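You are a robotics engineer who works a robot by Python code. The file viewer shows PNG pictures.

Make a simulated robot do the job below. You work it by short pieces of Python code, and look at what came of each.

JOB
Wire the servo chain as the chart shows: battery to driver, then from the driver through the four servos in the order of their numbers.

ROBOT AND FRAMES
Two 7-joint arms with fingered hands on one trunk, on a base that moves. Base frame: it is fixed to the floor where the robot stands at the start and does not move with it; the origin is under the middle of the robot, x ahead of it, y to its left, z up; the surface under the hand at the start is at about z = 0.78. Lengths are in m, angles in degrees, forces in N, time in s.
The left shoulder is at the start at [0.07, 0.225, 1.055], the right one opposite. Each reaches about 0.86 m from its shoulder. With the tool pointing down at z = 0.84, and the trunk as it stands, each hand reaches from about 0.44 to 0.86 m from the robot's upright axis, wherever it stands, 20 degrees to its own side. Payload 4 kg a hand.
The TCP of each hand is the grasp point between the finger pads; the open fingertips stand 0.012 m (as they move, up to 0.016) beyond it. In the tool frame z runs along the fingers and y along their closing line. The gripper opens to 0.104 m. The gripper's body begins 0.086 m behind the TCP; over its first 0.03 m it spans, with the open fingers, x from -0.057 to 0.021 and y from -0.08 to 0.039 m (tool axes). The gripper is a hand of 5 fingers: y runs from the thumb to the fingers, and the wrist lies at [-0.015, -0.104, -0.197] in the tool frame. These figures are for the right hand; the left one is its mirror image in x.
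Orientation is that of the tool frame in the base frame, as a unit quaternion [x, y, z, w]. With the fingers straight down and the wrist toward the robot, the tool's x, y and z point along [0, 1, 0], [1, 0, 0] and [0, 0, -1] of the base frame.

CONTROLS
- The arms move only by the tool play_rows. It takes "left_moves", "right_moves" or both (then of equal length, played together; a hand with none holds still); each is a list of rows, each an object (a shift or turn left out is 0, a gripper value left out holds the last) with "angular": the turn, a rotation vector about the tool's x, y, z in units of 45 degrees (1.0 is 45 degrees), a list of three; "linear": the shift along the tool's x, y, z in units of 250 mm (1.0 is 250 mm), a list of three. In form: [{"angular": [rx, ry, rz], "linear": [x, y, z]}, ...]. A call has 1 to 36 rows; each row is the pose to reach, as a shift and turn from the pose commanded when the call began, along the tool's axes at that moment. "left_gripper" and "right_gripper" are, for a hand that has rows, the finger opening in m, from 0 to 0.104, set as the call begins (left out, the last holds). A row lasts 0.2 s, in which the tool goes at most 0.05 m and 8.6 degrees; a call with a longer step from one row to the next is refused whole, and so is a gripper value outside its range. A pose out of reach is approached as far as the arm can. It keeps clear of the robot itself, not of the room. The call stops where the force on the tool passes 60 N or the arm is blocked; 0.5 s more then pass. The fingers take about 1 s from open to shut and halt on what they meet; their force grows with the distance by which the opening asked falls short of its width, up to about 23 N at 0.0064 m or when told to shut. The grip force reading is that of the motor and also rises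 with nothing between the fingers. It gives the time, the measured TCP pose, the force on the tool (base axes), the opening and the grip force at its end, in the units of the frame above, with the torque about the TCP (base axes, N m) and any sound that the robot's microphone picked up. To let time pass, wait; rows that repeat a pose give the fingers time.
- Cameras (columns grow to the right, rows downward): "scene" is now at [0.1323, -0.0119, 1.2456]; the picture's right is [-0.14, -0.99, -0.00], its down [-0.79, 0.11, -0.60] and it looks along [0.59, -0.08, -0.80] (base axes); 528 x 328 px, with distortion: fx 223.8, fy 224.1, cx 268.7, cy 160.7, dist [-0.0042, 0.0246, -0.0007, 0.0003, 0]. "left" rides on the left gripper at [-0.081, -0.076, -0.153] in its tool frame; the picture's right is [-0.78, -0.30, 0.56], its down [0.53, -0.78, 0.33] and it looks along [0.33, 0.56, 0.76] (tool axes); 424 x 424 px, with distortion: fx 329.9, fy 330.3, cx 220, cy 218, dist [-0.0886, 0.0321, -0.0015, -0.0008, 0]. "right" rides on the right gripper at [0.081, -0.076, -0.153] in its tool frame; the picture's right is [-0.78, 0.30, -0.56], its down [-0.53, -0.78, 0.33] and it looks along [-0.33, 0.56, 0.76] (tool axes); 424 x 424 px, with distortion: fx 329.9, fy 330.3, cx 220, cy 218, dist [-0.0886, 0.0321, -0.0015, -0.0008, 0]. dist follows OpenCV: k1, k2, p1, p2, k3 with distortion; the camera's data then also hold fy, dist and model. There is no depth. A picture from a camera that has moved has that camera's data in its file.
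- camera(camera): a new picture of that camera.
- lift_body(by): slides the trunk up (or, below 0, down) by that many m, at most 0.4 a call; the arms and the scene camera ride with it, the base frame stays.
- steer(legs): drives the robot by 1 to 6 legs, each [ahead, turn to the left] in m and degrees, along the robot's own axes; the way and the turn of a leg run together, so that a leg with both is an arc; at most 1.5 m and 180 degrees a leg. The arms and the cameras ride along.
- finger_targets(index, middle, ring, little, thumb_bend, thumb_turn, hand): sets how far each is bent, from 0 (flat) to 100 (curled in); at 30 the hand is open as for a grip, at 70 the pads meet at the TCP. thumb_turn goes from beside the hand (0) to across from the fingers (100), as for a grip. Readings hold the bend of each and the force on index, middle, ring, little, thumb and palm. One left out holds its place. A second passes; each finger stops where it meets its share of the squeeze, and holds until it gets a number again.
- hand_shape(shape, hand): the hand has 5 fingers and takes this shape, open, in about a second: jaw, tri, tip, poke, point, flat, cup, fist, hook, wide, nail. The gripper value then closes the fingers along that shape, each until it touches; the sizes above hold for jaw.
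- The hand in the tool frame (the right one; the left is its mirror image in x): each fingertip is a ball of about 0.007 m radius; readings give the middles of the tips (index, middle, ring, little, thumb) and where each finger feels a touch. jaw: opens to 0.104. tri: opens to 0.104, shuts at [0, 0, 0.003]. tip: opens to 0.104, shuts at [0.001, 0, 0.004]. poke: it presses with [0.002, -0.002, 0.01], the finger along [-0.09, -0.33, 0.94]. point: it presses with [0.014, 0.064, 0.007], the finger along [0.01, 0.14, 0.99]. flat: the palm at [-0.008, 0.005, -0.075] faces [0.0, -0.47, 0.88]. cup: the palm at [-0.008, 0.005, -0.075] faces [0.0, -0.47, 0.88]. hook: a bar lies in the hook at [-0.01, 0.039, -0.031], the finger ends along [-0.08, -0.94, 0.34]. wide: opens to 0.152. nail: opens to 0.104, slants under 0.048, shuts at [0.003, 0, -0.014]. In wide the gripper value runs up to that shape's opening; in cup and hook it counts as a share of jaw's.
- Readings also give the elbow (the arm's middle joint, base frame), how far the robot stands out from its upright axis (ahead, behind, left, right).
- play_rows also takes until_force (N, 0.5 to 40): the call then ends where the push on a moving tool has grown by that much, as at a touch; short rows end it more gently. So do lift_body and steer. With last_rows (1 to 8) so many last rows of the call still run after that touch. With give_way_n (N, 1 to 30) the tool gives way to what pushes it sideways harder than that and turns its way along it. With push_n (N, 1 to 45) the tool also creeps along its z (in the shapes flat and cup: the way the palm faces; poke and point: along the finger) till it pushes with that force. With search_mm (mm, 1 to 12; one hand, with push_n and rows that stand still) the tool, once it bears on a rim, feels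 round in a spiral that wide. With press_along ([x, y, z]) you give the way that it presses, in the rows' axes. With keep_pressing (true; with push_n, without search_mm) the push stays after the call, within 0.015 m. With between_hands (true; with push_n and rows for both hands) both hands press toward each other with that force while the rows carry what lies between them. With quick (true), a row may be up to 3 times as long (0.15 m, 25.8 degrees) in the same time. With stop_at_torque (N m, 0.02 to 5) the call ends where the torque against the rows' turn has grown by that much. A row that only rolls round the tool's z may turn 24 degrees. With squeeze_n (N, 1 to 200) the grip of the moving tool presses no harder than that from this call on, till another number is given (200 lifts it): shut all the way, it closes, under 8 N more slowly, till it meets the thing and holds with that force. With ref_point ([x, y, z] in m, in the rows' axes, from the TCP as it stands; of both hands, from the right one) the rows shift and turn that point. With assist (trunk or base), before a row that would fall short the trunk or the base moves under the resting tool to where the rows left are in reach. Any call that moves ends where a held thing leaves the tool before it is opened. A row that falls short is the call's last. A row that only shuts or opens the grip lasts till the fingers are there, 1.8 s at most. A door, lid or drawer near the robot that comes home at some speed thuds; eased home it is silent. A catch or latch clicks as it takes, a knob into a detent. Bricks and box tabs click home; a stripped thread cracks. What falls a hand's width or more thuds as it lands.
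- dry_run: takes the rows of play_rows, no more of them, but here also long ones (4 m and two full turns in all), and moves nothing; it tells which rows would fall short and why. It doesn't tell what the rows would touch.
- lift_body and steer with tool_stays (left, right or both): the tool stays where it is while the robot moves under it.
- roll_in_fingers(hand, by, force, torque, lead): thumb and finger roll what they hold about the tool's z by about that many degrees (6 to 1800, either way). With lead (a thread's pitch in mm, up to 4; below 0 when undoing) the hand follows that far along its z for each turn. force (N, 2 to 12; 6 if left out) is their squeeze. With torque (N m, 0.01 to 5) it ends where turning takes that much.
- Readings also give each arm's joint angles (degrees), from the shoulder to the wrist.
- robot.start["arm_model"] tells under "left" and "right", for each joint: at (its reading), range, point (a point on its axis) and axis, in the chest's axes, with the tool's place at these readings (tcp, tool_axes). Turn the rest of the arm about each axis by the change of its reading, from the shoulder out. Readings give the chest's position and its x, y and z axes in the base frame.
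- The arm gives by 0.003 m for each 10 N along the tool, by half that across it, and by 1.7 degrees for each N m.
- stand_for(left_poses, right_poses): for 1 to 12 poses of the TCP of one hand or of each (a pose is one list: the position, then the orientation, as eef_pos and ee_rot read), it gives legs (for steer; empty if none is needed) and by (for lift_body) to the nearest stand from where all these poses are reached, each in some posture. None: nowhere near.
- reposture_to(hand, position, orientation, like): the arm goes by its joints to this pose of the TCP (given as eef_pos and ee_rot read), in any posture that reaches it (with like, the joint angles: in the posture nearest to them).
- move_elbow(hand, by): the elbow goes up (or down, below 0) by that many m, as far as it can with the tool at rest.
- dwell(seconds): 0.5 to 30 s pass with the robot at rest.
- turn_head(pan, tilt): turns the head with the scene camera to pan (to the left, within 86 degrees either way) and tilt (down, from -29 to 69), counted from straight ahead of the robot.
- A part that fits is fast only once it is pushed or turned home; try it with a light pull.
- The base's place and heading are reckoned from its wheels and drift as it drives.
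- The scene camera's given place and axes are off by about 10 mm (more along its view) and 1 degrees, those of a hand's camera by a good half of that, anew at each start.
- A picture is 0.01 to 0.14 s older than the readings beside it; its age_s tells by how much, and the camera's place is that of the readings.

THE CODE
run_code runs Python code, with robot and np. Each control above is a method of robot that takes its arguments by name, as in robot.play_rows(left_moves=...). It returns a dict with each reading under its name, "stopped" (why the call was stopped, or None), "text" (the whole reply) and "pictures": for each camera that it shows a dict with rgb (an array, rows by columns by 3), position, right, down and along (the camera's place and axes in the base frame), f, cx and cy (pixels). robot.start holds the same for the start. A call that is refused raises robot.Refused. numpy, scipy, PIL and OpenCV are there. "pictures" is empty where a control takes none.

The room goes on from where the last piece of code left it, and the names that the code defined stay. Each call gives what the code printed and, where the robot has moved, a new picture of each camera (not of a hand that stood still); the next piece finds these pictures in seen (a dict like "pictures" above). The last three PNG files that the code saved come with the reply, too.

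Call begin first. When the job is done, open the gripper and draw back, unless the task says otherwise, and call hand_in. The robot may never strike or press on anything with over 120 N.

Request:
begin()

```text
The code runs in /workdir/runs/start0.
time_s: 0.0
left_eef_pos: [0.5684, 0.1324, 1.0567]
left_ee_rot: [0.707, 0.707, -0.001, 0.0]
left_ft_force: [-0.1, 0.0, -0.6]
left_torque: [-0.04, 0.01, 0.03]
left_grip_width: 0.1037
left_grip_force: 0.1
left_shape: jaw
left_bend: [30.0, 30.0, 30.0, 30.0, 30.0, 97.0]
left_finger forces: [0.0, 0.0, 0.0, 0.0, 0.0, 0.0]
left_fingertips: [[-0.0066, 0.058, 0.0032], [0.0119, 0.0587, 0.0043], [0.0282, 0.0604, -0.0001], [0.0429, 0.0569, -0.0187], [-0.0003, -0.0581, 0.0019]]
left_joint angles: [83.8, 25.0, -43.2, 98.9, 51.7, -115.2, 48.6]
left_elbow: [0.3759, 0.3517, 1.0378]
right_eef_pos: [0.4454, -0.3395, 1.1394]
right_ee_rot: [0.706, 0.708, 0.001, 0.0]
right_ft_force: [-0.1, -0.4, -0.4]
right_torque: [0.0, 0.03, -0.03]
right_grip_width: 0.1032
right_grip_force: 0.1
right_shape: jaw
right_bend: [30.0, 30.0, 30.0, 30.0, 30.0, 97.0]
right_finger forces: [0.1, 0.0, 0.1, 0.1, 0.0, 0.1]
right_fingertips: [[0.0065, 0.0581, 0.0029], [-0.0105, 0.0588, 0.0052], [-0.0281, 0.0591, 0.0002], [-0.0433, 0.0566, -0.0193], [-0.0001, -0.0598, 0.0018]]
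right_joint angles: [97.6, 62.7, -40.8, 107.7, 83.7, -115.2, 37.9]
right_elbow: [0.2306, -0.5146, 1.0936]
trunk travel left (down, up): [-0.55, 0.39]
robot x, y, heading: [-0.003, -0.0046, -0.1]
stands out: [0.643, 0.27, 0.429, 0.591]
chest position: [-0.001, -0.0009, 1.0554]
chest axes: [[1.0, 0.0, -0.0002], [0.0, 1.0, 0.0001], [0.0002, -0.0001, 1.0]]
head pan, tilt: [-8.0, 53.3]
at 0 s; pictures: scene, right, left
```

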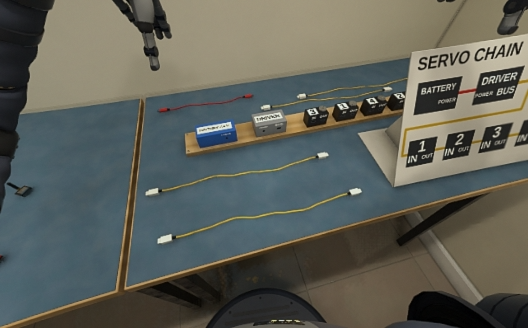

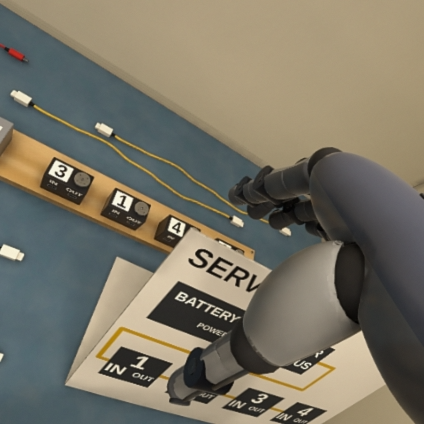

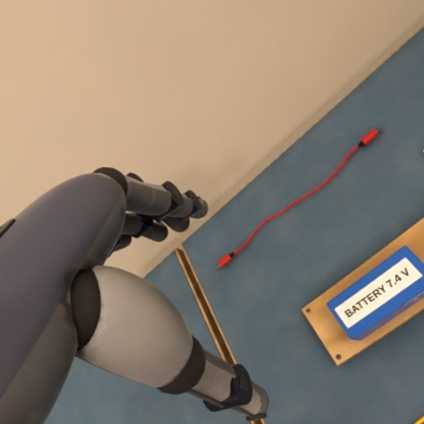

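```python
import numpy as np, cv2, json
from PIL import Image
print(robot.start.keys())
print(json.dumps(robot.start['arm_model'], default=str))
for k,v in robot.start['pictures'].items():
    print(k, {a:(b if a!='rgb' else b.shape) for a,b in v.items()})
def save(p,name,s=3,crop=None):
    im=p['rgb'] if isinstance(p,dict) else p
    if crop: im=im[crop[1]:crop[3],crop[0]:crop[2]]
    im=cv2.resize(im,None,fx=s,fy=s,interpolation=cv2.INTER_CUBIC)
    Image.fromarray(im).save(name)
save(robot.start['pictures']['scene'],'a.png')
r=robot.turn_head(pan=-35,tilt=45)
print(r['text'])
p=robot.camera(camera='scene')
print(p.keys())
save(p['pictures']['scene'],'b.png')
```

```text
dict_keys(['stopped', 'text', 'time_s', 'left_eef_pos', 'left_ee_rot', 'left_ft_force', 'left_torque', 'left_grip_width', 'left_grip_force', 'left_shape', 'left_bend', 'left_finger forces', 'left_fingertips', 'left_joint angles', 'left_elbow', 'right_eef_pos', 'right_ee_rot', 'right_ft_force', 'right_torque', 'right_grip_width', 'right_grip_force', 'right_shape', 'right_bend', 'right_finger forces', 'right_fingertips', 'right_joint angles', 'right_elbow', 'trunk travel left (down, up)', 'robot x, y, heading', 'stands out', 'chest position', 'chest axes', 'head pan, tilt', 'pictures', 'arm_model'])
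{"left": {"at": [83.83, 24.96, -43.25, 98.88, 51.67, -115.17, 48.59], "range": [[-66.0, 170.0], [-23.0, 147.0], [-147.0, 147.0], [2.0, 144.0], [-164.0, 164.0], [-115.0, 115.0], [-172.0, 172.0]], "point": [[0.0698, 0.1551, 0.0001], [0.0698, 0.2251, 0.0001], [0.1591, 0.2669, -0.0096], [0.3746, 0.3519, -0.0182], [0.4156, 0.291, 0.0515], [0.4624, 0.1479, 0.1991], [0.4955, 0.1479, 0.1551]], "axis": [[0.0, -1.0, 0.0001], [0.1072, 0.0001, 0.9942], [-0.9014, -0.4219, 0.0972], [0.2321, -0.6605, -0.7141], [-0.222, 0.6787, -0.7], [-0.599, -0.6614, -0.4514], [-0.6019, 0.0001, 0.7986]], "slides": [false, false, false, false, false, false, false], "tcp": [0.5668, 0.1329, 0.0018], "tool_axes": [[0.0, 1.0, -0.0001], [1.0, 0.0, 0.0001], [0.0001, -0.0001, -1.0]]}, "right": {"at": [97.61, 62.66, -40.81, 107.7, 83.67, -115.17, 37.86], "range": [[-66.0, 170.0], [-23.0, 147.0], [-147.0, 147.0], [2.0, 144.0], [-164.0, 164.0], [-115.0, 115.0], [-172.0, 172.0]], "point": [[0.0698, -0.1549, 0.0001], [0.0698, -0.2249, 0.0001], [0.1149, -0.3128, 0.0061], [0.2295, -0.512, 0.0368], [0.2723, -0.472, 0.1193], [0.3385, -0.3548, 0.2815], [0.3716, -0.3547, 0.2375]], "axis": [[0.0, -1.0, 0.0001], [0.1325, -0.0001, -0.9912], [0.4552, -0.8883, 0.0609], [-0.753, -0.3475, 0.5587], [0.3143, 0.556, 0.7694], [0.4915, -0.7887, 0.3692], [0.6014, 0.0008, -0.7989]], "slides": [false, false, false, false, false, false, false], "tcp": [0.4429, -0.3396, 0.0842], "tool_axes": [[-0.0015, 1.0, -0.0001], [1.0, 0.0015, -0.0005], [-0.0005, -0.0001, -1.0]]}}
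scene {'position': array([ 0.1323, -0.0119,  1.2456]), 'right': array([-1.392e-01, -9.903e-01, -1.000e-04]), 'down': array([-0.7937,  0.1116, -0.598 ]), 'along': array([ 0.5922, -0.0832, -0.8015]), 'f': 223.8, 'cx': 268.7, 'cy': 160.7, 'fy': 224.1, 'dist': array([-0.0042,  0.0246, -0.0007,  0.0003,  0.    ]), 'model': 'radial', 'age_s': 0.029, 'rgb': (328, 528, 3)}
right {'position': array([ 0.3646, -0.2579,  1.2926]), 'right': array([ 0.2973, -0.7765,  0.5555]), 'down': array([-0.7768, -0.535 , -0.332 ]), 'along': array([ 0.555 , -0.3328, -0.7623]), 'f': 329.9, 'cx': 220.0, 'cy': 218.0, 'fy': 330.3, 'dist': array([-0.0886,  0.0321, -0.0015, -0.0008,  0.    ]), 'model': 'radial', 'age_s': 0.044, 'rgb': (424, 424, 3)}
left {'position': array([0.4906, 0.051 , 1.2111]), 'right': array([-0.2965, -0.7756, -0.5574]), 'down': array([-0.7761,  0.5358, -0.3326]), 'along': array([ 0.5565,  0.3339, -0.7607]), 'f': 329.9, 'cx': 220.0, 'cy': 218.0, 'fy': 330.3, 'dist': array([-0.0886,  0.0321, -0.0015, -0.0008,  0.    ]), 'model': 'radial', 'age_s': 0.044, 'rgb': (424, 424, 3)}
time_s: 1.3
left_eef_pos: [0.5684, 0.1324, 1.0567]
left_ee_rot: [0.707, 0.707, -0.001, 0.0]
left_ft_force: [0.2, 0.1, 0.4]
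left_torque: [0.01, -0.03, 0.03]
left_grip_width: 0.1037
left_grip_force: 0.1
left_shape: jaw
left_bend: [30.0, 30.0, 30.0, 30.0, 30.0, 97.0]
left_finger forces: [0.0, 0.0, 0.0, 0.0, 0.0, 0.0]
left_fingertips: [[-0.0066, 0.058, 0.0032], [0.0119, 0.0587, 0.0043], [0.0282, 0.0604, -0.0001], [0.0429, 0.0569, -0.0187], [-0.0003, -0.0581, 0.0019]]
left_joint angles: [83.8, 25.0, -43.2, 98.9, 51.7, -115.2, 48.6]
left_elbow: [0.3759, 0.3517, 1.0378]
right_eef_pos: [0.4453, -0.3396, 1.1394]
right_ee_rot: [0.706, 0.708, 0.0, -0.001]
right_ft_force: [-0.4, 0.4, -0.1]
right_torque: [0.0, 0.0, 0.02]
right_grip_width: 0.1032
right_grip_force: 0.1
right_shape: jaw
right_bend: [30.0, 30.0, 30.0, 30.0, 30.0, 97.0]
right_finger forces: [0.0, 0.0, 0.0, 0.0, 0.0, 0.0]
right_fingertips: [[0.0065, 0.0581, 0.0029], [-0.0105, 0.0588, 0.0052], [-0.0281, 0.0591, 0.0002], [-0.0433, 0.0566, -0.0193], [-0.0001, -0.0598, 0.0018]]
right_joint angles: [97.6, 62.7, -40.8, 107.7, 83.7, -115.2, 37.9]
right_elbow: [0.2306, -0.5146, 1.0936]
trunk travel left (down, up): [-0.55, 0.39]
robot x, y, heading: [-0.003, -0.0046, -0.1]
stands out: [0.643, 0.27, 0.429, 0.591]
chest position: [-0.001, -0.0009, 1.0554]
chest axes: [[1.0, 0.0, -0.0002], [0.0, 1.0, 0.0001], [0.0002, -0.0001, 1.0]]
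head pan, tilt: [-34.9, 44.9]
dict_keys(['stopped', 'text', 'taken', 'pictures'])
at 1 s; pictures: scene, a.png, b.png
```

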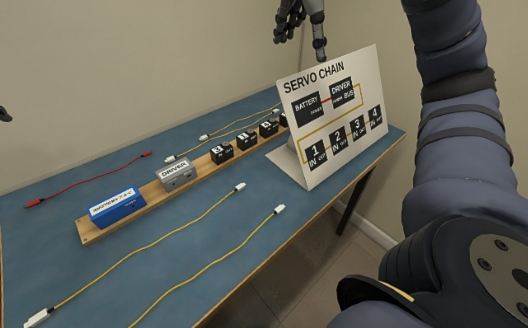

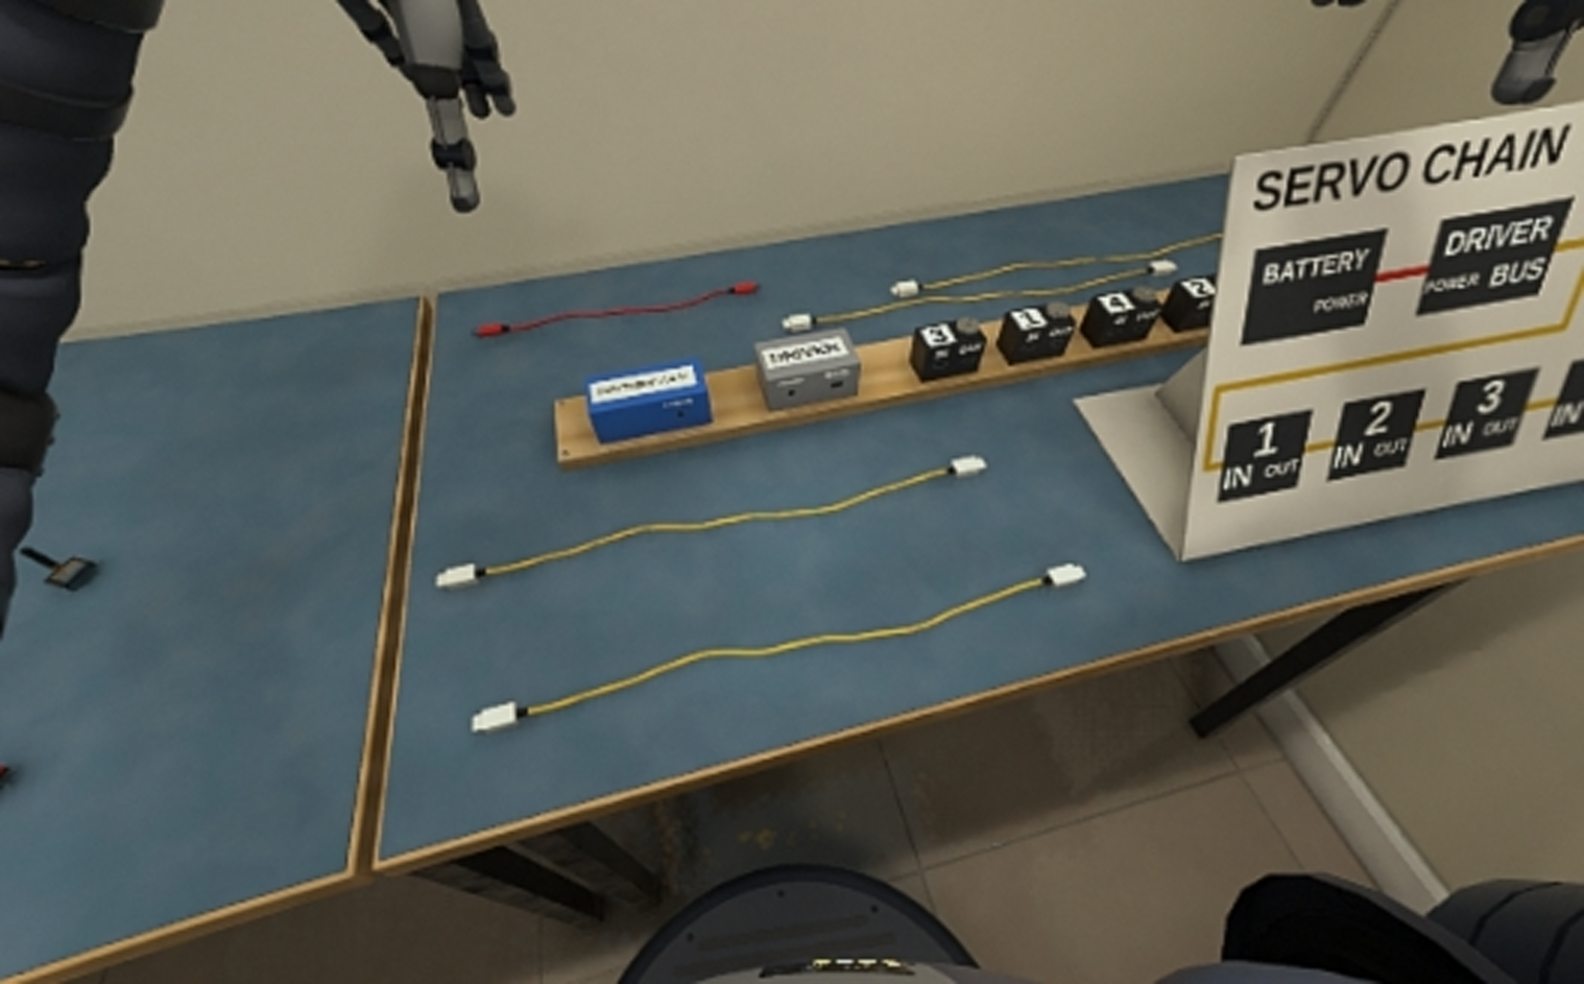

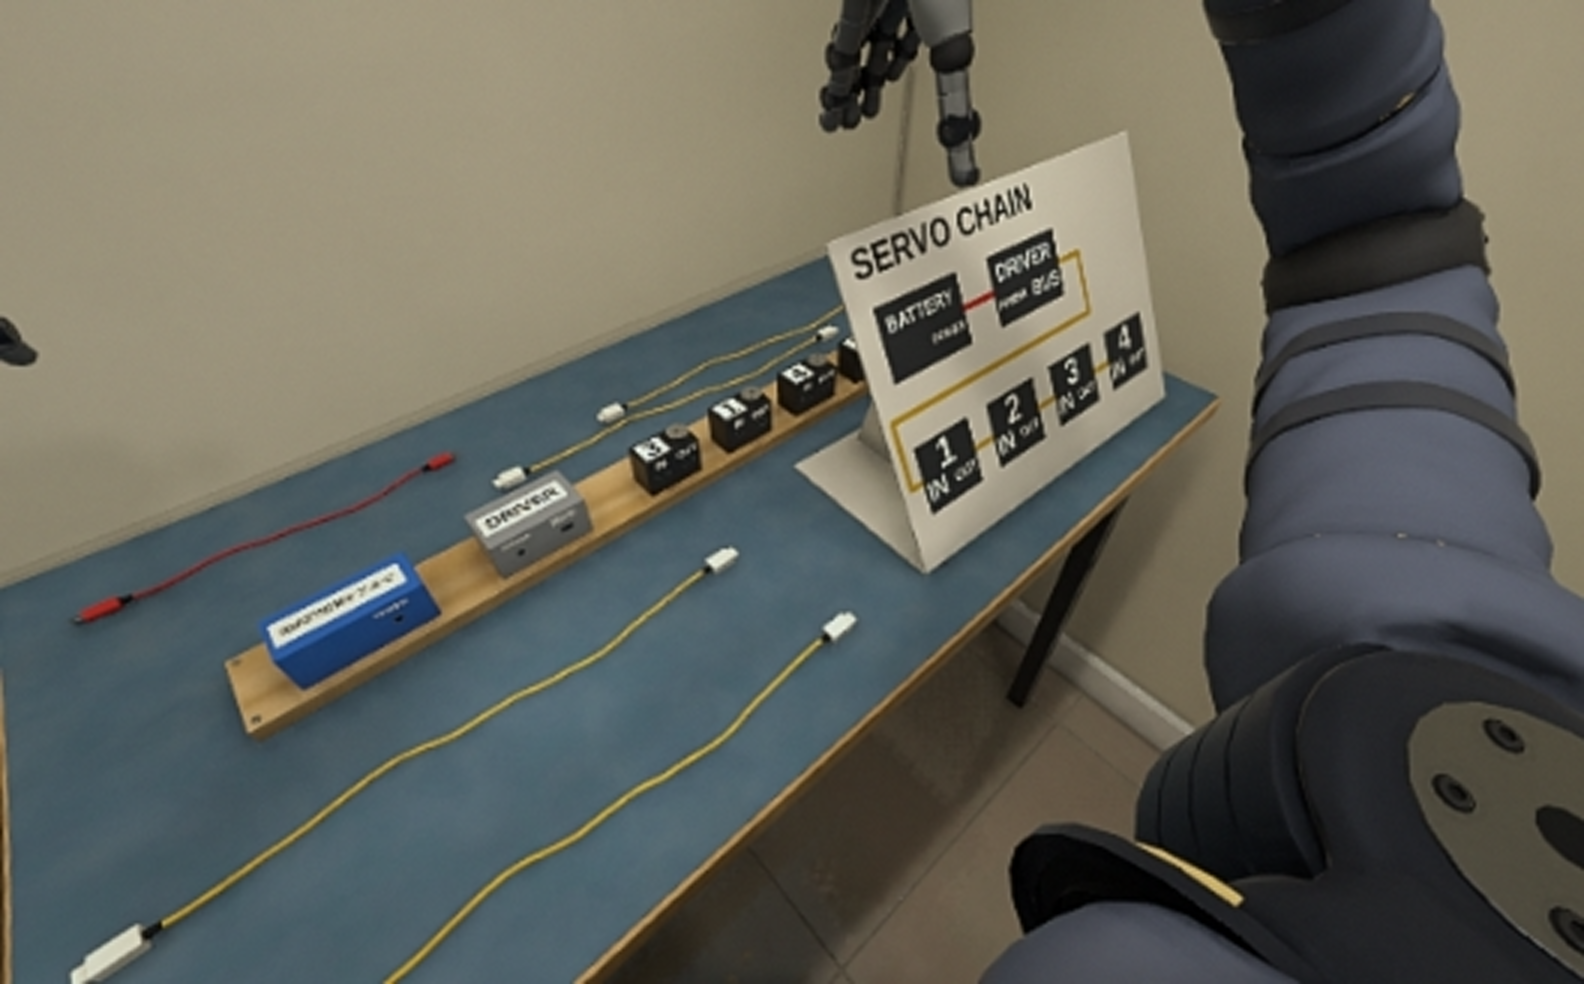

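```python
from scipy.spatial.transform import Rotation as Rot, Slerp
np.set_printoptions(precision=4,suppress=True,linewidth=160)
def K(p): return np.array([[p['f'],0,p['cx']],[0,p.get('fy',p['f']),p['cy']],[0,0,1.]])
def camR(p): return np.array([p['right'],p['down'],p['along']]).T
def ray(p,uv):
    n=cv2.undistortPoints(np.array([[uv]],float),K(p),np.array(p['dist'],float))[0,0]
    d=camR(p)@np.array([n[0],n[1],1.]); return d/np.linalg.norm(d)
def onz(p,uv,z):
    d=ray(p,uv); o=np.array(p['position']); return o+d*(z-o[2])/d[2]
def proj(p,X):
    X=np.atleast_2d(X); Xc=(X-p['position'])@camR(p)
    uv,_=cv2.projectPoints(Xc,np.zeros(3),np.zeros(3),K(p),np.array(p['dist'],float)); return uv[:,0]
def tri(obs):
    A=np.zeros((3,3));b=np.zeros(3)
    for p,uv in obs:
        d=ray(p,uv);M=np.eye(3)-np.outer(d,d);A+=M;b+=M@p['position']
    X=np.linalg.solve(A,b)
    return X,[np.round(proj(p,X)[0]-uv,1) for p,uv in obs]
s0=robot.start['pictures']['scene']
pts={'redL':(490,330),'redR':(745,289),'y3L':(797,322),'y3R':(1161,268),'y4L':(905,289),'y2L':(458,576),'y2R':(967,466),'y1L':(495,717),'y1R':(1066,574),
'boardFL':(560,468),'boardBL':(556,410),'signFL':(1183,560),'signBL':(1075,402),'tabFL':(378,862),'tabFR':(1580,537),'tabBL':(438,296),'tabBR':(1225,174)}
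for k,v in pts.items(): print(k,onz(s0,(v[0]/3-.33,v[1]/3-.33),0.78))
for k,v in {'batsock':(681,413),'drvP':(792,392),'drvB':(837,384),'s3':(950,362),'s1':(1037,345),'s4':(1120,330),'s2':(1195,314)}.items(): print(k,onz(s0,(v[0]/3-.33,v[1]/3-.33),0.81))
s1=p['pictures']['scene']
print('signFR',onz(s1,(1165/3,398/3),.78),'tabFR',onz(s1,(1218/3,400/3),.78))
print(tri([(s0,(1237/3,156/3)),(s1,(829/3,243/3)),(robot.start['pictures']['right'],(191,228))]))
```

```text
redL [0.7188 0.2392 0.78  ]
redR [ 0.7498 -0.0295  0.78  ]
y3L [ 0.6871 -0.0791  0.78  ]
y3R [ 0.7207 -0.4991  0.78  ]
y4L [ 0.7252 -0.2042  0.78  ]
y2L [0.4244 0.2235 0.78  ]
y2R [ 0.4752 -0.2025  0.78  ]
y1L [0.3079 0.1799 0.78  ]
y1R [ 0.3598 -0.2493  0.78  ]
boardFL [0.5229 0.1529 0.78  ]
boardBL [0.5941 0.162  0.78  ]
signFL [ 0.359  -0.3458  0.78  ]
signBL [ 0.5358 -0.3256  0.78  ]
tabFL [0.2292 0.2369 0.78  ]
tabFR [ 0.338  -0.6578  0.78  ]
tabBL [0.7835 0.3026 0.78  ]
tabBR [ 0.8967 -0.6687  0.78  ]
batsock [0.5455 0.0418 0.81  ]
drvP [ 0.5572 -0.0579  0.81  ]
drvB [ 0.5615 -0.0997  0.81  ]
s3 [ 0.5752 -0.209   0.81  ]
s1 [ 0.5863 -0.2975  0.81  ]
s4 [ 0.5955 -0.3845  0.81  ]
s2 [ 0.6074 -0.4674  0.81  ]
signFR [ 0.3938 -0.7442  0.78  ] tabFR [ 0.3569 -0.79    0.78  ]
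(array([ 0.5309, -0.355 ,  1.017 ]), [array([-0.3, -1.4]), array([-1.1,  0.6]), array([1.2, 4.1])])
at 1 s; pictures: none, as the robot has not moved
```

```python
ST={'r':r}
def upd(r):
    if 'left_eef_pos' in r: ST['r']=r
    return r
def pose(h,r=None):
    r=r or ST['r']; return np.array(r[h+'_eef_pos'],float),Rot.from_quat(r[h+'_ee_rot'])
def brief(r,h):
    p,R=pose(h,r)
    print(h,'t',r['time_s'],'stop',r['stopped'],'p',p,'F',r[h+'_ft_force'],'T',r[h+'_torque'],'w',r[h+'_grip_width'],'gf',r[h+'_grip_force'],'ff',r[h+'_finger forces'],'q',r[h+'_joint angles'])
    known=set(robot.start.keys())
    for l in r['text'].split('\n'):
        if l.split(':')[0] not in known: print('   |',l)
def rel(p0,R0,p,R):
    return {'linear':(R0.inv().apply(p-p0)/0.25).tolist(),'angular':((R0.inv()*R).as_rotvec()/np.radians(45)).tolist()}
def path(p0,R0,wps,step=0.03,ang=6.):
    out=[];pa,Ra=p0,R0
    for p,R in wps:
        p=np.array(p,float); R=Ra if R is None else R
        rv=(Ra.inv()*R).as_rotvec()
        n=max(1,int(np.ceil(max(np.linalg.norm(p-pa)/step,np.degrees(np.linalg.norm(rv))/ang))))
        for i in range(1,n+1): out.append((pa+(p-pa)*i/n,Ra*Rot.from_rotvec(rv*i/n)))
        pa,Ra=p,R
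    return out
def go(h,wps,step=0.03,ang=6.,grip=None,quiet=False,**kw):
    p0,R0=pose(h); P=path(p0,R0,wps,step,ang)
    while P:
        c,P=P[:36],P[36:]
        p0,R0=pose(h)
        a={h+'_moves':[rel(p0,R0,p,R) for p,R in c]}
        if grip is not None: a[h+'_gripper']=grip
        r=upd(robot.play_rows(**a,**kw))
        if r['stopped']: break
    if not quiet: 
        brief(r,h)
        print('   err',(pose(h)[0]-c[-1][0])*1000,np.degrees((pose(h)[1].inv()*c[-1][1]).magnitude()).round(2))
    return r
def dry(h,wps):
    p0,R0=pose(h)
    r=robot.dry_run(**{h+'_moves':[rel(p0,R0,np.array(p,float),R) for p,R in wps]}); return r['text']
DOWN=Rot.from_matrix(np.array([[0,1,0],[1,0,0],[0,0,-1.]]).T)
def Rz(a): return Rot.from_euler('z',a,degrees=True)
def Ry(a): return Rot.from_euler('y',a,degrees=True)
def Rx(a): return Rot.from_euler('x',a,degrees=True)
PICS={}
def shot(cam,name=None):
    p=robot.camera(camera=cam)['pictures'][cam]
    p=dict(p); p['cam']=cam
    if cam!='scene': p['tp'],p['tR']=pose(cam)
    if name: PICS[name]=p
    return p
print(dry('right',[([0.60,-0.50,1.12],DOWN)]))
print(dry('right',[([0.60,-0.50,1.12],Rz(60)*DOWN)]))
print(dry('right',[([0.60,-0.50,1.12],Rz(97)*DOWN)]))
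print(dry('left',[([0.55,0.0,0.9],Rz(-83)*DOWN)]))
```

```text
every row is in reach
right fingertips at the last pose, as now bent (base frame): [[0.656, -0.495, 1.117], [0.657, -0.512, 1.116], [0.657, -0.529, 1.12], [0.655, -0.544, 1.139], [0.539, -0.501, 1.118]]
right hand would fall short: row 1 (row 1: the arm is stretched; short by 0.02 m and 5.0 degrees; the last pose is in reach with the trunk moved by 0.1 m; with assist the robot looks for a place from which the rows are in reach)
right fingertips at the last pose, as now bent (base frame): [[0.621, -0.447, 1.117], [0.637, -0.455, 1.116], [0.651, -0.464, 1.12], [0.663, -0.473, 1.139], [0.568, -0.552, 1.118]]
right hand would fall short: row 1 (row 1: joint 6 at its end (1 is at the shoulder); short by 0.055 m and 24.0 degrees; no clear posture reaches the last pose from here; it does with the base 0.1 m ahead and 0.0 to the left and the trunk moved by 0.3; with assist the robot looks for a place from which the rows are in reach)
right fingertips at the last pose, as now bent (base frame): [[0.585, -0.444, 1.117], [0.601, -0.441, 1.116], [0.618, -0.439, 1.12], [0.633, -0.439, 1.139], [0.605, -0.559, 1.118]]
every row is in reach
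left fingertips at the last pose, as now bent (base frame): [[0.55, -0.058, 0.897], [0.567, -0.057, 0.896], [0.584, -0.056, 0.9], [0.598, -0.051, 0.919], [0.542, 0.059, 0.898]]
at 1 s; pictures: scene
```

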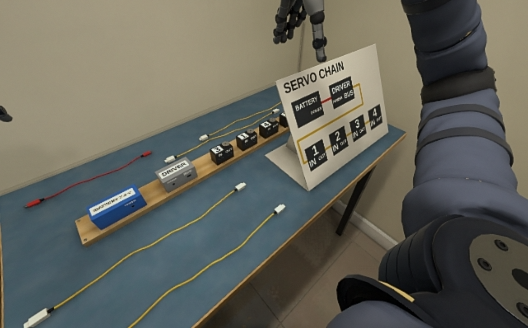

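```python
PICS['s0']=dict(s0,cam='scene');PICS['s1']=dict(s1,cam='scene')
for h in ('left','right'):
    tp,tR=pose(h,robot.start); PICS[h[0]+'0']=dict(robot.start['pictures'][h],cam=h,tp=tp,tR=tR)
r=go('right',[([0.62,-0.40,1.14],DOWN)])
save(shot('right','r1'),'a.png',2.5)
r=go('right',[([0.60,-0.42,1.14],Ry(20)*DOWN)])
save(shot('right','r2'),'b.png',2.5)
```

```text
right t 3.2 stop None p [ 0.6173 -0.4024  1.1391] F [-0.1, -0.2, 0.3] T [-0.02, -0.01, 0.02] w 0.1039 gf 0.0 ff [0.1, 0.0, 0.0, 0.0, 0.1, 0.1] q [106.2, 49.1, -60.0, 65.7, 72.0, -97.0, 11.9]
   | right joints allow a turn about the tool's z of: [110.0, -50.0]
   err [-2.7 -2.4 -0.9] 0.29
right t 4.7 stop None p [ 0.6002 -0.4179  1.1393] F [-0.4, -0.2, -0.3] T [-0.01, -0.01, 0.0] w 0.1039 gf 0.0 ff [0.0, 0.0, 0.0, 0.1, 0.0, 0.1] q [114.1, 35.7, -65.6, 36.2, 69.5, -110.9, -1.8]
   | right joints allow a turn about the tool's z of: [80.0, -20.0]
   err [ 0.2  2.1 -0.7] 0.55
at 5 s; pictures: scene, right, a.png, b.png
```

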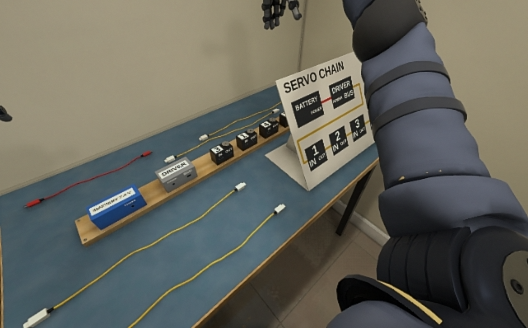

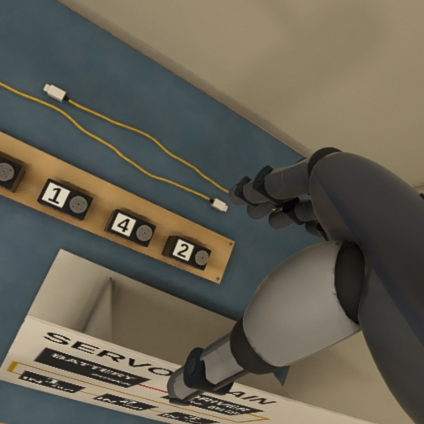

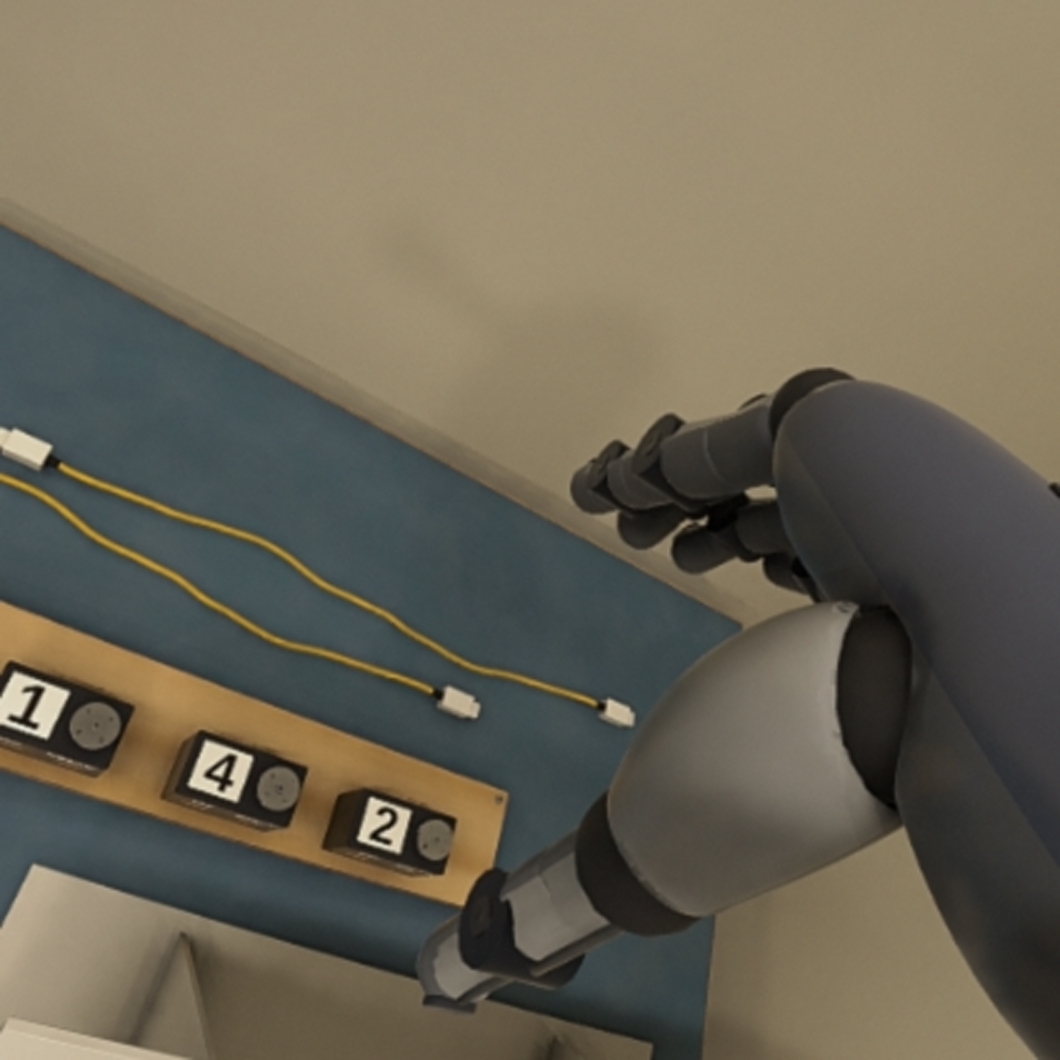

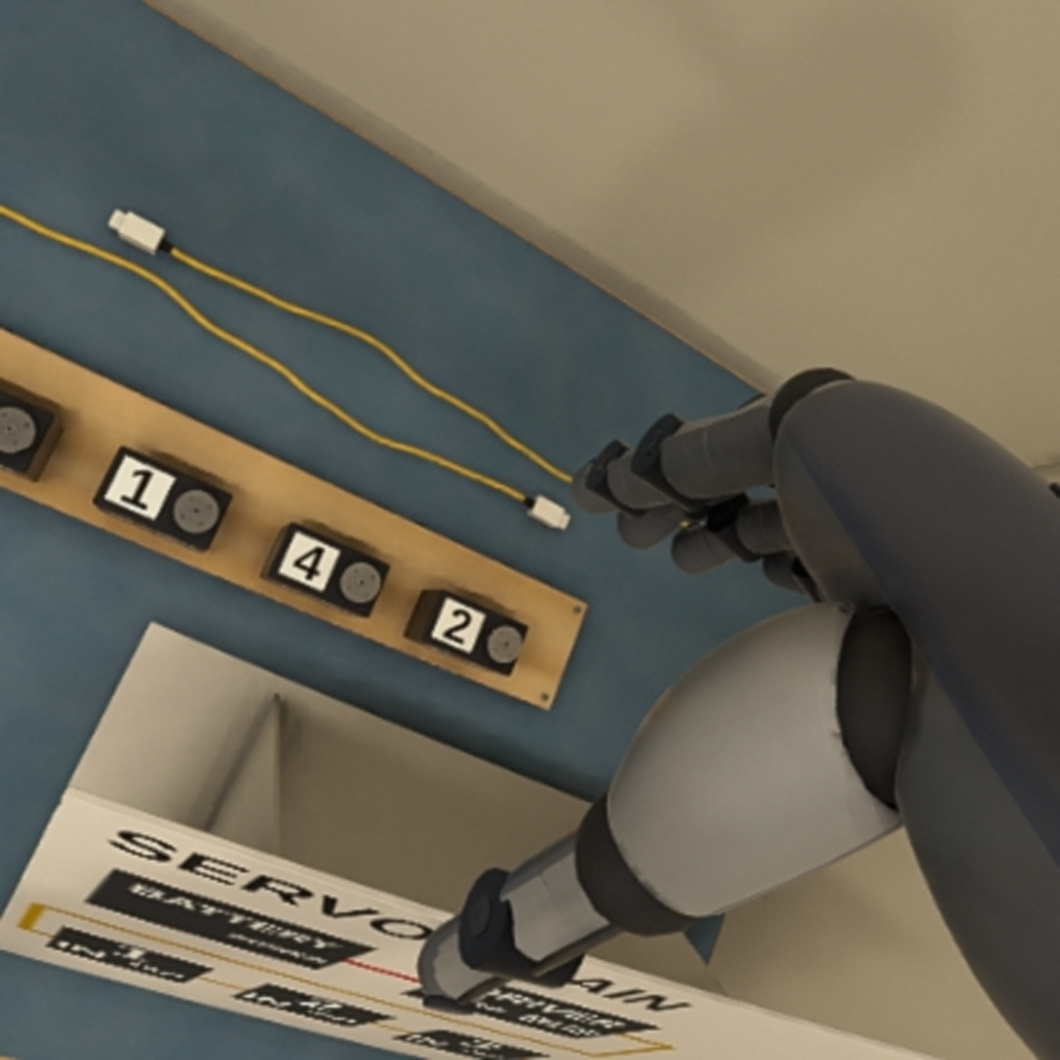

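```python
def U(x,y,s): return np.array([(x+.5)/s-.5,(y+.5)/s-.5])
r1,r2,r0=PICS['r1'],PICS['r2'],PICS['r0']
print('signTL',tri([(s0,U(1237,156,3)),(s1,U(829,243,3)),(r2,U(68,790,2.5))]))
print('signTL',tri([(r0,(191,228)),(r2,U(68,790,2.5))]))
print('signBL',tri([(s0,U(1075,402,3)),(r0,(117,257)),(r2,U(152,622,2.5)),(r1,U(36,865,2.5))]))
print('signFL',tri([(s0,U(1183,560,3)),(r0,(66,384)),(s1,U(925,572,3))]))
print('signTR',onz(s1,U(1127,131,3),1.02))
for n,(x,y) in {'boardBR':(587,602),'boardFR':(550,710)}.items(): print(n,onz(r2,U(x,y,2.5),.79))
for n,(x,y) in {'y4L':(137,231),'y3R':(548,512),'wall':(400,140),'wall2':(750,390)}.items(): print(n,onz(r2,U(x,y,2.5),.785))
for n,(x,y) in {'y4R':(616,713),'y3R':(459,703),'corner':(742,627),'signBR':(652,1045),'edge':(712,950)}.items(): print(n,onz(r1,U(x,y,2.5),.785))
print('1',tri([(r0,(122,201)),(r2,U(138,487,2.5)),(r1,U(28,705,2.5))]))
print('4',tri([(r0,(176,227)),(r2,U(308,560,2.5)),(r1,U(219,771,2.5))]))
print('2',tri([(s0,U(1199,290,3)),(r2,U(458,626,2.5)),(r1,U(384,825,2.5))]))
```

```text
signTL (array([ 0.5129, -0.3425,  1.0273]), [array([ 1.5, -1.2]), array([-0.5,  1.1]), array([-0.1, -0.6])])
signTL (array([ 0.5167, -0.3424,  1.0454]), [array([-0.1, -0. ]), array([0., 0.])])
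signBL (array([ 0.5597, -0.3398,  0.7591]), [array([-0.7, -1.4]), array([-2.3,  2.8]), array([ 2.3, -0.4]), array([-0.4,  0.3])])
signFL (array([ 0.3689, -0.3587,  0.7655]), [array([ 0.4, -1.1]), array([-0.8, -2.3]), array([1.3, 1.1])])
signTR [ 0.556  -0.7615  1.02  ]
boardBR [ 0.7124 -0.5746  0.79  ]
boardFR [ 0.6333 -0.5877  0.79  ]
y4L [ 0.7494 -0.2054  0.785 ]
y3R [ 0.7525 -0.5178  0.785 ]
wall [ 0.9101 -0.2948  0.785 ]
wall2 [ 0.9372 -0.6189  0.785 ]
y4R [ 0.8125 -0.6465  0.785 ]
y3R [ 0.7538 -0.5203  0.785 ]
corner [ 0.9587 -0.7535  0.785 ]
signBR [ 0.6011 -0.7545  0.785 ]
edge [ 0.6803 -0.7922  0.785 ]
1 (array([ 0.6173, -0.2943,  0.8379]), [array([ 0.1, -0. ]), array([ 0.5, -0.1]), array([-0.7,  0.2])])
4 (array([ 0.6311, -0.3894,  0.8368]), [array([ 0.1, -0. ]), array([0.4, 0.1]), array([-0.5, -0. ])])
2 (array([ 0.6501, -0.4964,  0.8038]), [array([ 0. , -0.1]), array([ 1.2, -0.8]), array([-1.4,  1.2])])
at 5 s; pictures: none, as the robot has not moved
```

```python
r=upd(robot.turn_head(pan=15,tilt=20))
for sh in ('tip','nail'):
    r=upd(robot.hand_shape(shape=sh,hand='left'))
    print(sh,r['left_bend'],r['left_fingertips'],r['left_grip_width'])
    for g in (0.04,0.025,0.014):
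        r=upd(robot.play_rows(left_moves=[{}]*3,left_gripper=g))
        print(g,r['left_bend'],r['left_fingertips'],r['left_grip_width'])
    save(shot('left'),sh+'.png',2)
save(shot('scene'),'a.png',2.5)
```

```text
tip [31.0, 92.0, 93.0, 93.0, 30.0, 97.0] [[0.0012, 0.0581, 0.0029], [0.0092, -0.0039, -0.0452], [0.0262, -0.0062, -0.0535], [0.0375, -0.0088, -0.0556], [-0.0003, -0.0581, 0.0019]] 0.1035
0.04 [54.0, 93.0, 95.0, 96.0, 55.0, 100.0] [[-0.0002, 0.0268, 0.0043], [0.0092, -0.0041, -0.0466], [0.0247, -0.0075, -0.0555], [0.0357, -0.0077, -0.0614], [-0.0002, -0.0278, 0.0023]] 0.0407
0.025 [60.0, 93.0, 95.0, 96.0, 60.0, 100.0] [[-0.001, 0.0199, 0.0043], [0.0092, -0.0041, -0.0466], [0.0258, -0.0086, -0.0561], [0.0357, -0.0077, -0.0614], [0.0, -0.0198, 0.0027]] 0.0284
0.014 [64.0, 93.0, 95.0, 96.0, 64.0, 100.0] [[-0.0008, 0.0144, 0.0039], [0.0092, -0.0041, -0.0466], [0.0253, -0.0067, -0.0554], [0.0357, -0.0077, -0.0614], [-0.0001, -0.0151, 0.0032]] 0.0146
nail [32.0, 93.0, 95.0, 96.0, 33.0, 98.0] [[0.0001, 0.0572, 0.0016], [0.0092, -0.0041, -0.0466], [0.0253, -0.0067, -0.0554], [0.0357, -0.0077, -0.0614], [-0.0001, -0.0592, 0.0017]] 0.0929
0.04 [64.0, 93.0, 95.0, 96.0, 43.0, 100.0] [[-0.0015, 0.0284, -0.0135], [0.0092, -0.0041, -0.0466], [0.0253, -0.0067, -0.0554], [0.0357, -0.0077, -0.0614], [-0.0012, -0.0278, -0.0152]] 0.0411
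0.025 [71.0, 93.0, 95.0, 96.0, 50.0, 100.0] [[-0.0011, 0.0205, -0.0142], [0.0092, -0.0041, -0.0466], [0.0253, -0.007, -0.0555], [0.037, -0.0081, -0.0611], [-0.0024, -0.0194, -0.0148]] 0.0249
0.014 [73.0, 93.0, 95.0, 96.0, 50.0, 100.0] [[-0.0036, 0.0154, -0.0136], [0.0092, -0.0041, -0.0466], [0.0253, -0.007, -0.0555], [0.0358, -0.0079, -0.0617], [-0.0025, -0.0149, -0.0149]] 0.0145
at 18 s; pictures: scene, left, tip.png, nail.png, a.png
```

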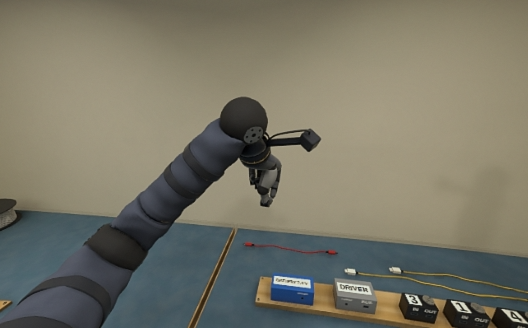

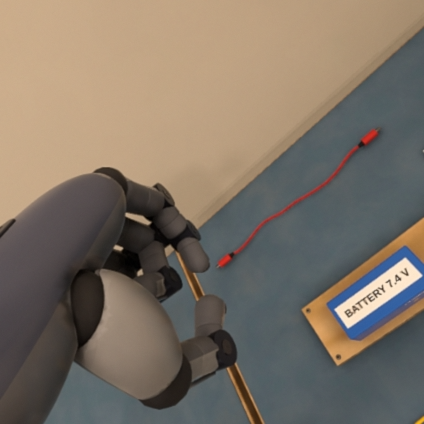

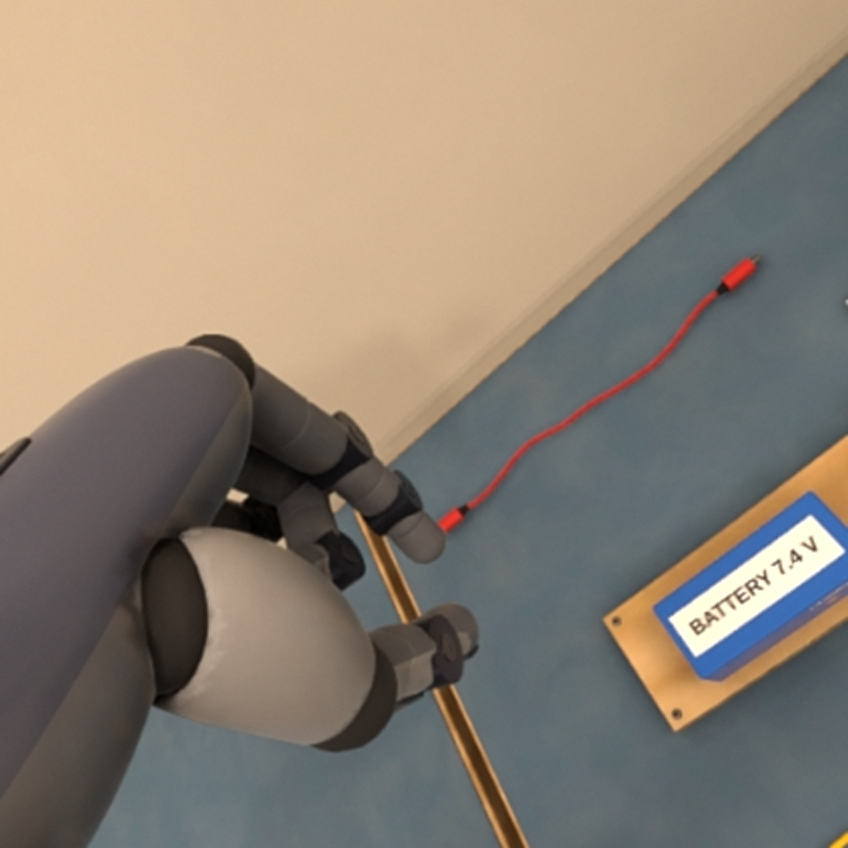

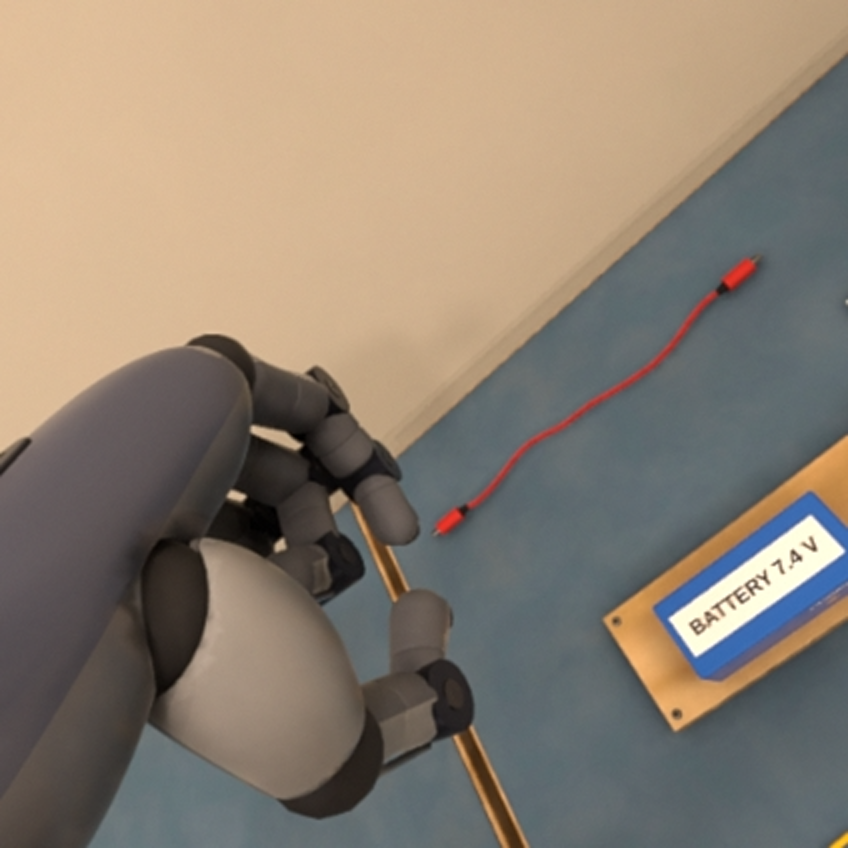

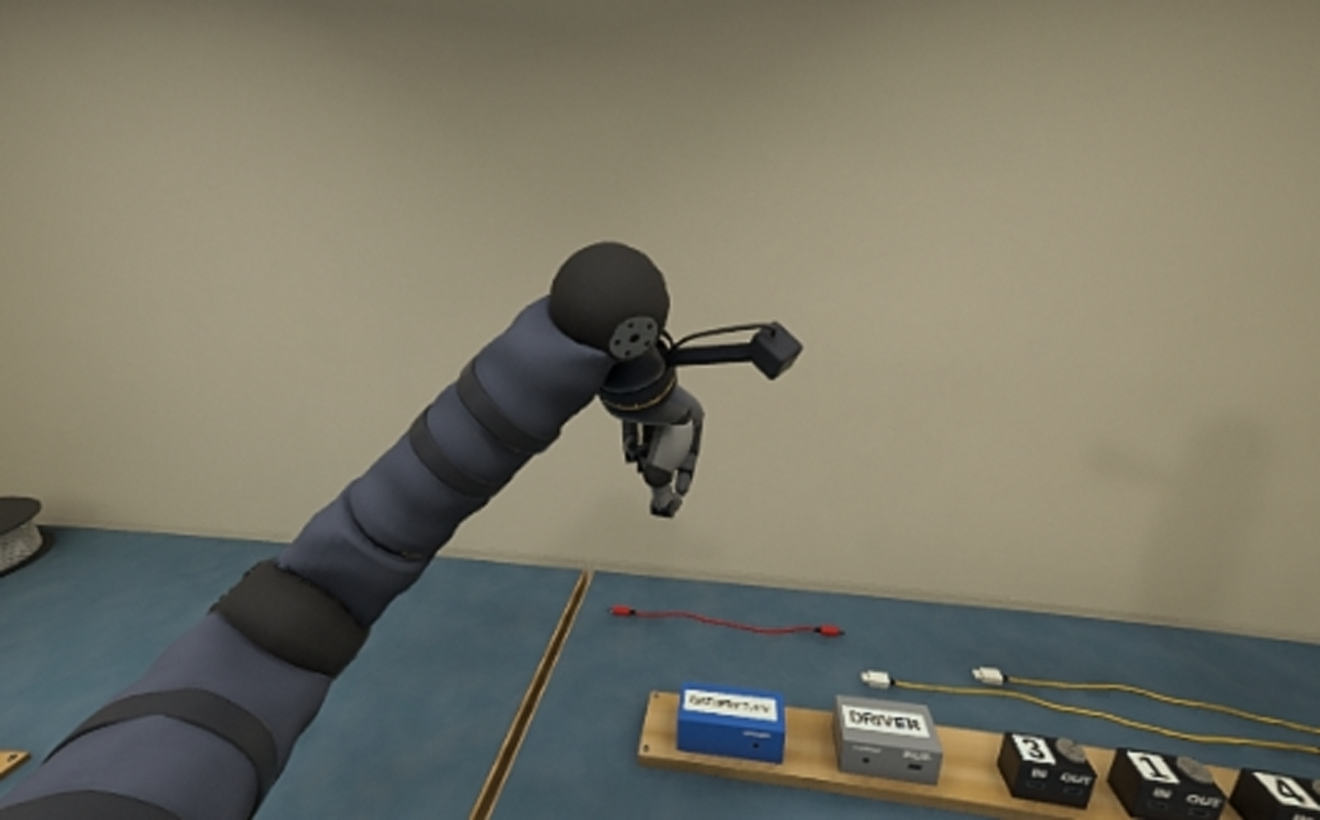

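```python
r=upd(robot.hand_shape(shape='tip',hand='left'))
r=upd(robot.lift_body(by=0.12)); print(r['chest position'],r['robot x, y, heading'])
r=upd(robot.turn_head(pan=-5,tilt=52))
r=go('left',[([0.47,0.20,0.92],Rz(-20)*DOWN)],grip=0.035)
save(shot('left','l1'),'a.png',2.5)
r=go('left',[([0.47,0.06,0.88],Rz(7)*Ry(-25)*Rz(-90)*DOWN)])
save(shot('left','l2'),'b.png',2.5)
```

```text
[0.0004, 0.0003, 1.1732] [-0.003, -0.0046, -0.1]
left t 25.5 stop None p [0.4707 0.1978 0.9203] F [-0.3, 0.0, 0.1] T [0.04, 0.05, -0.03] w 0.0346 gf 0.0 ff [0.0, 0.0, 0.0, 0.0, 0.1, 0.0] q [48.2, 60.3, -53.7, 128.9, 49.3, -72.8, 42.1]
   | left joints allow a turn about the tool's z of: [210.0, -120.0]
   err [ 0.7 -2.2  0.3] 0.42
left t 28.4 stop None p [0.4682 0.062  0.8811] F [0.4, 0.8, -0.5] T [0.01, 0.0, -0.06] w 0.0346 gf 0.0 ff [0.0, 0.0, 0.0, 0.0, 0.0, 0.0] q [55.0, 45.4, -71.4, 122.6, 51.2, -54.9, -15.8]
   | left joints allow a turn about the tool's z of: [220.0, -140.0]
   err [-1.8  2.   1.1] 0.47
at 28 s; pictures: scene, right, left, a.png, b.png
```

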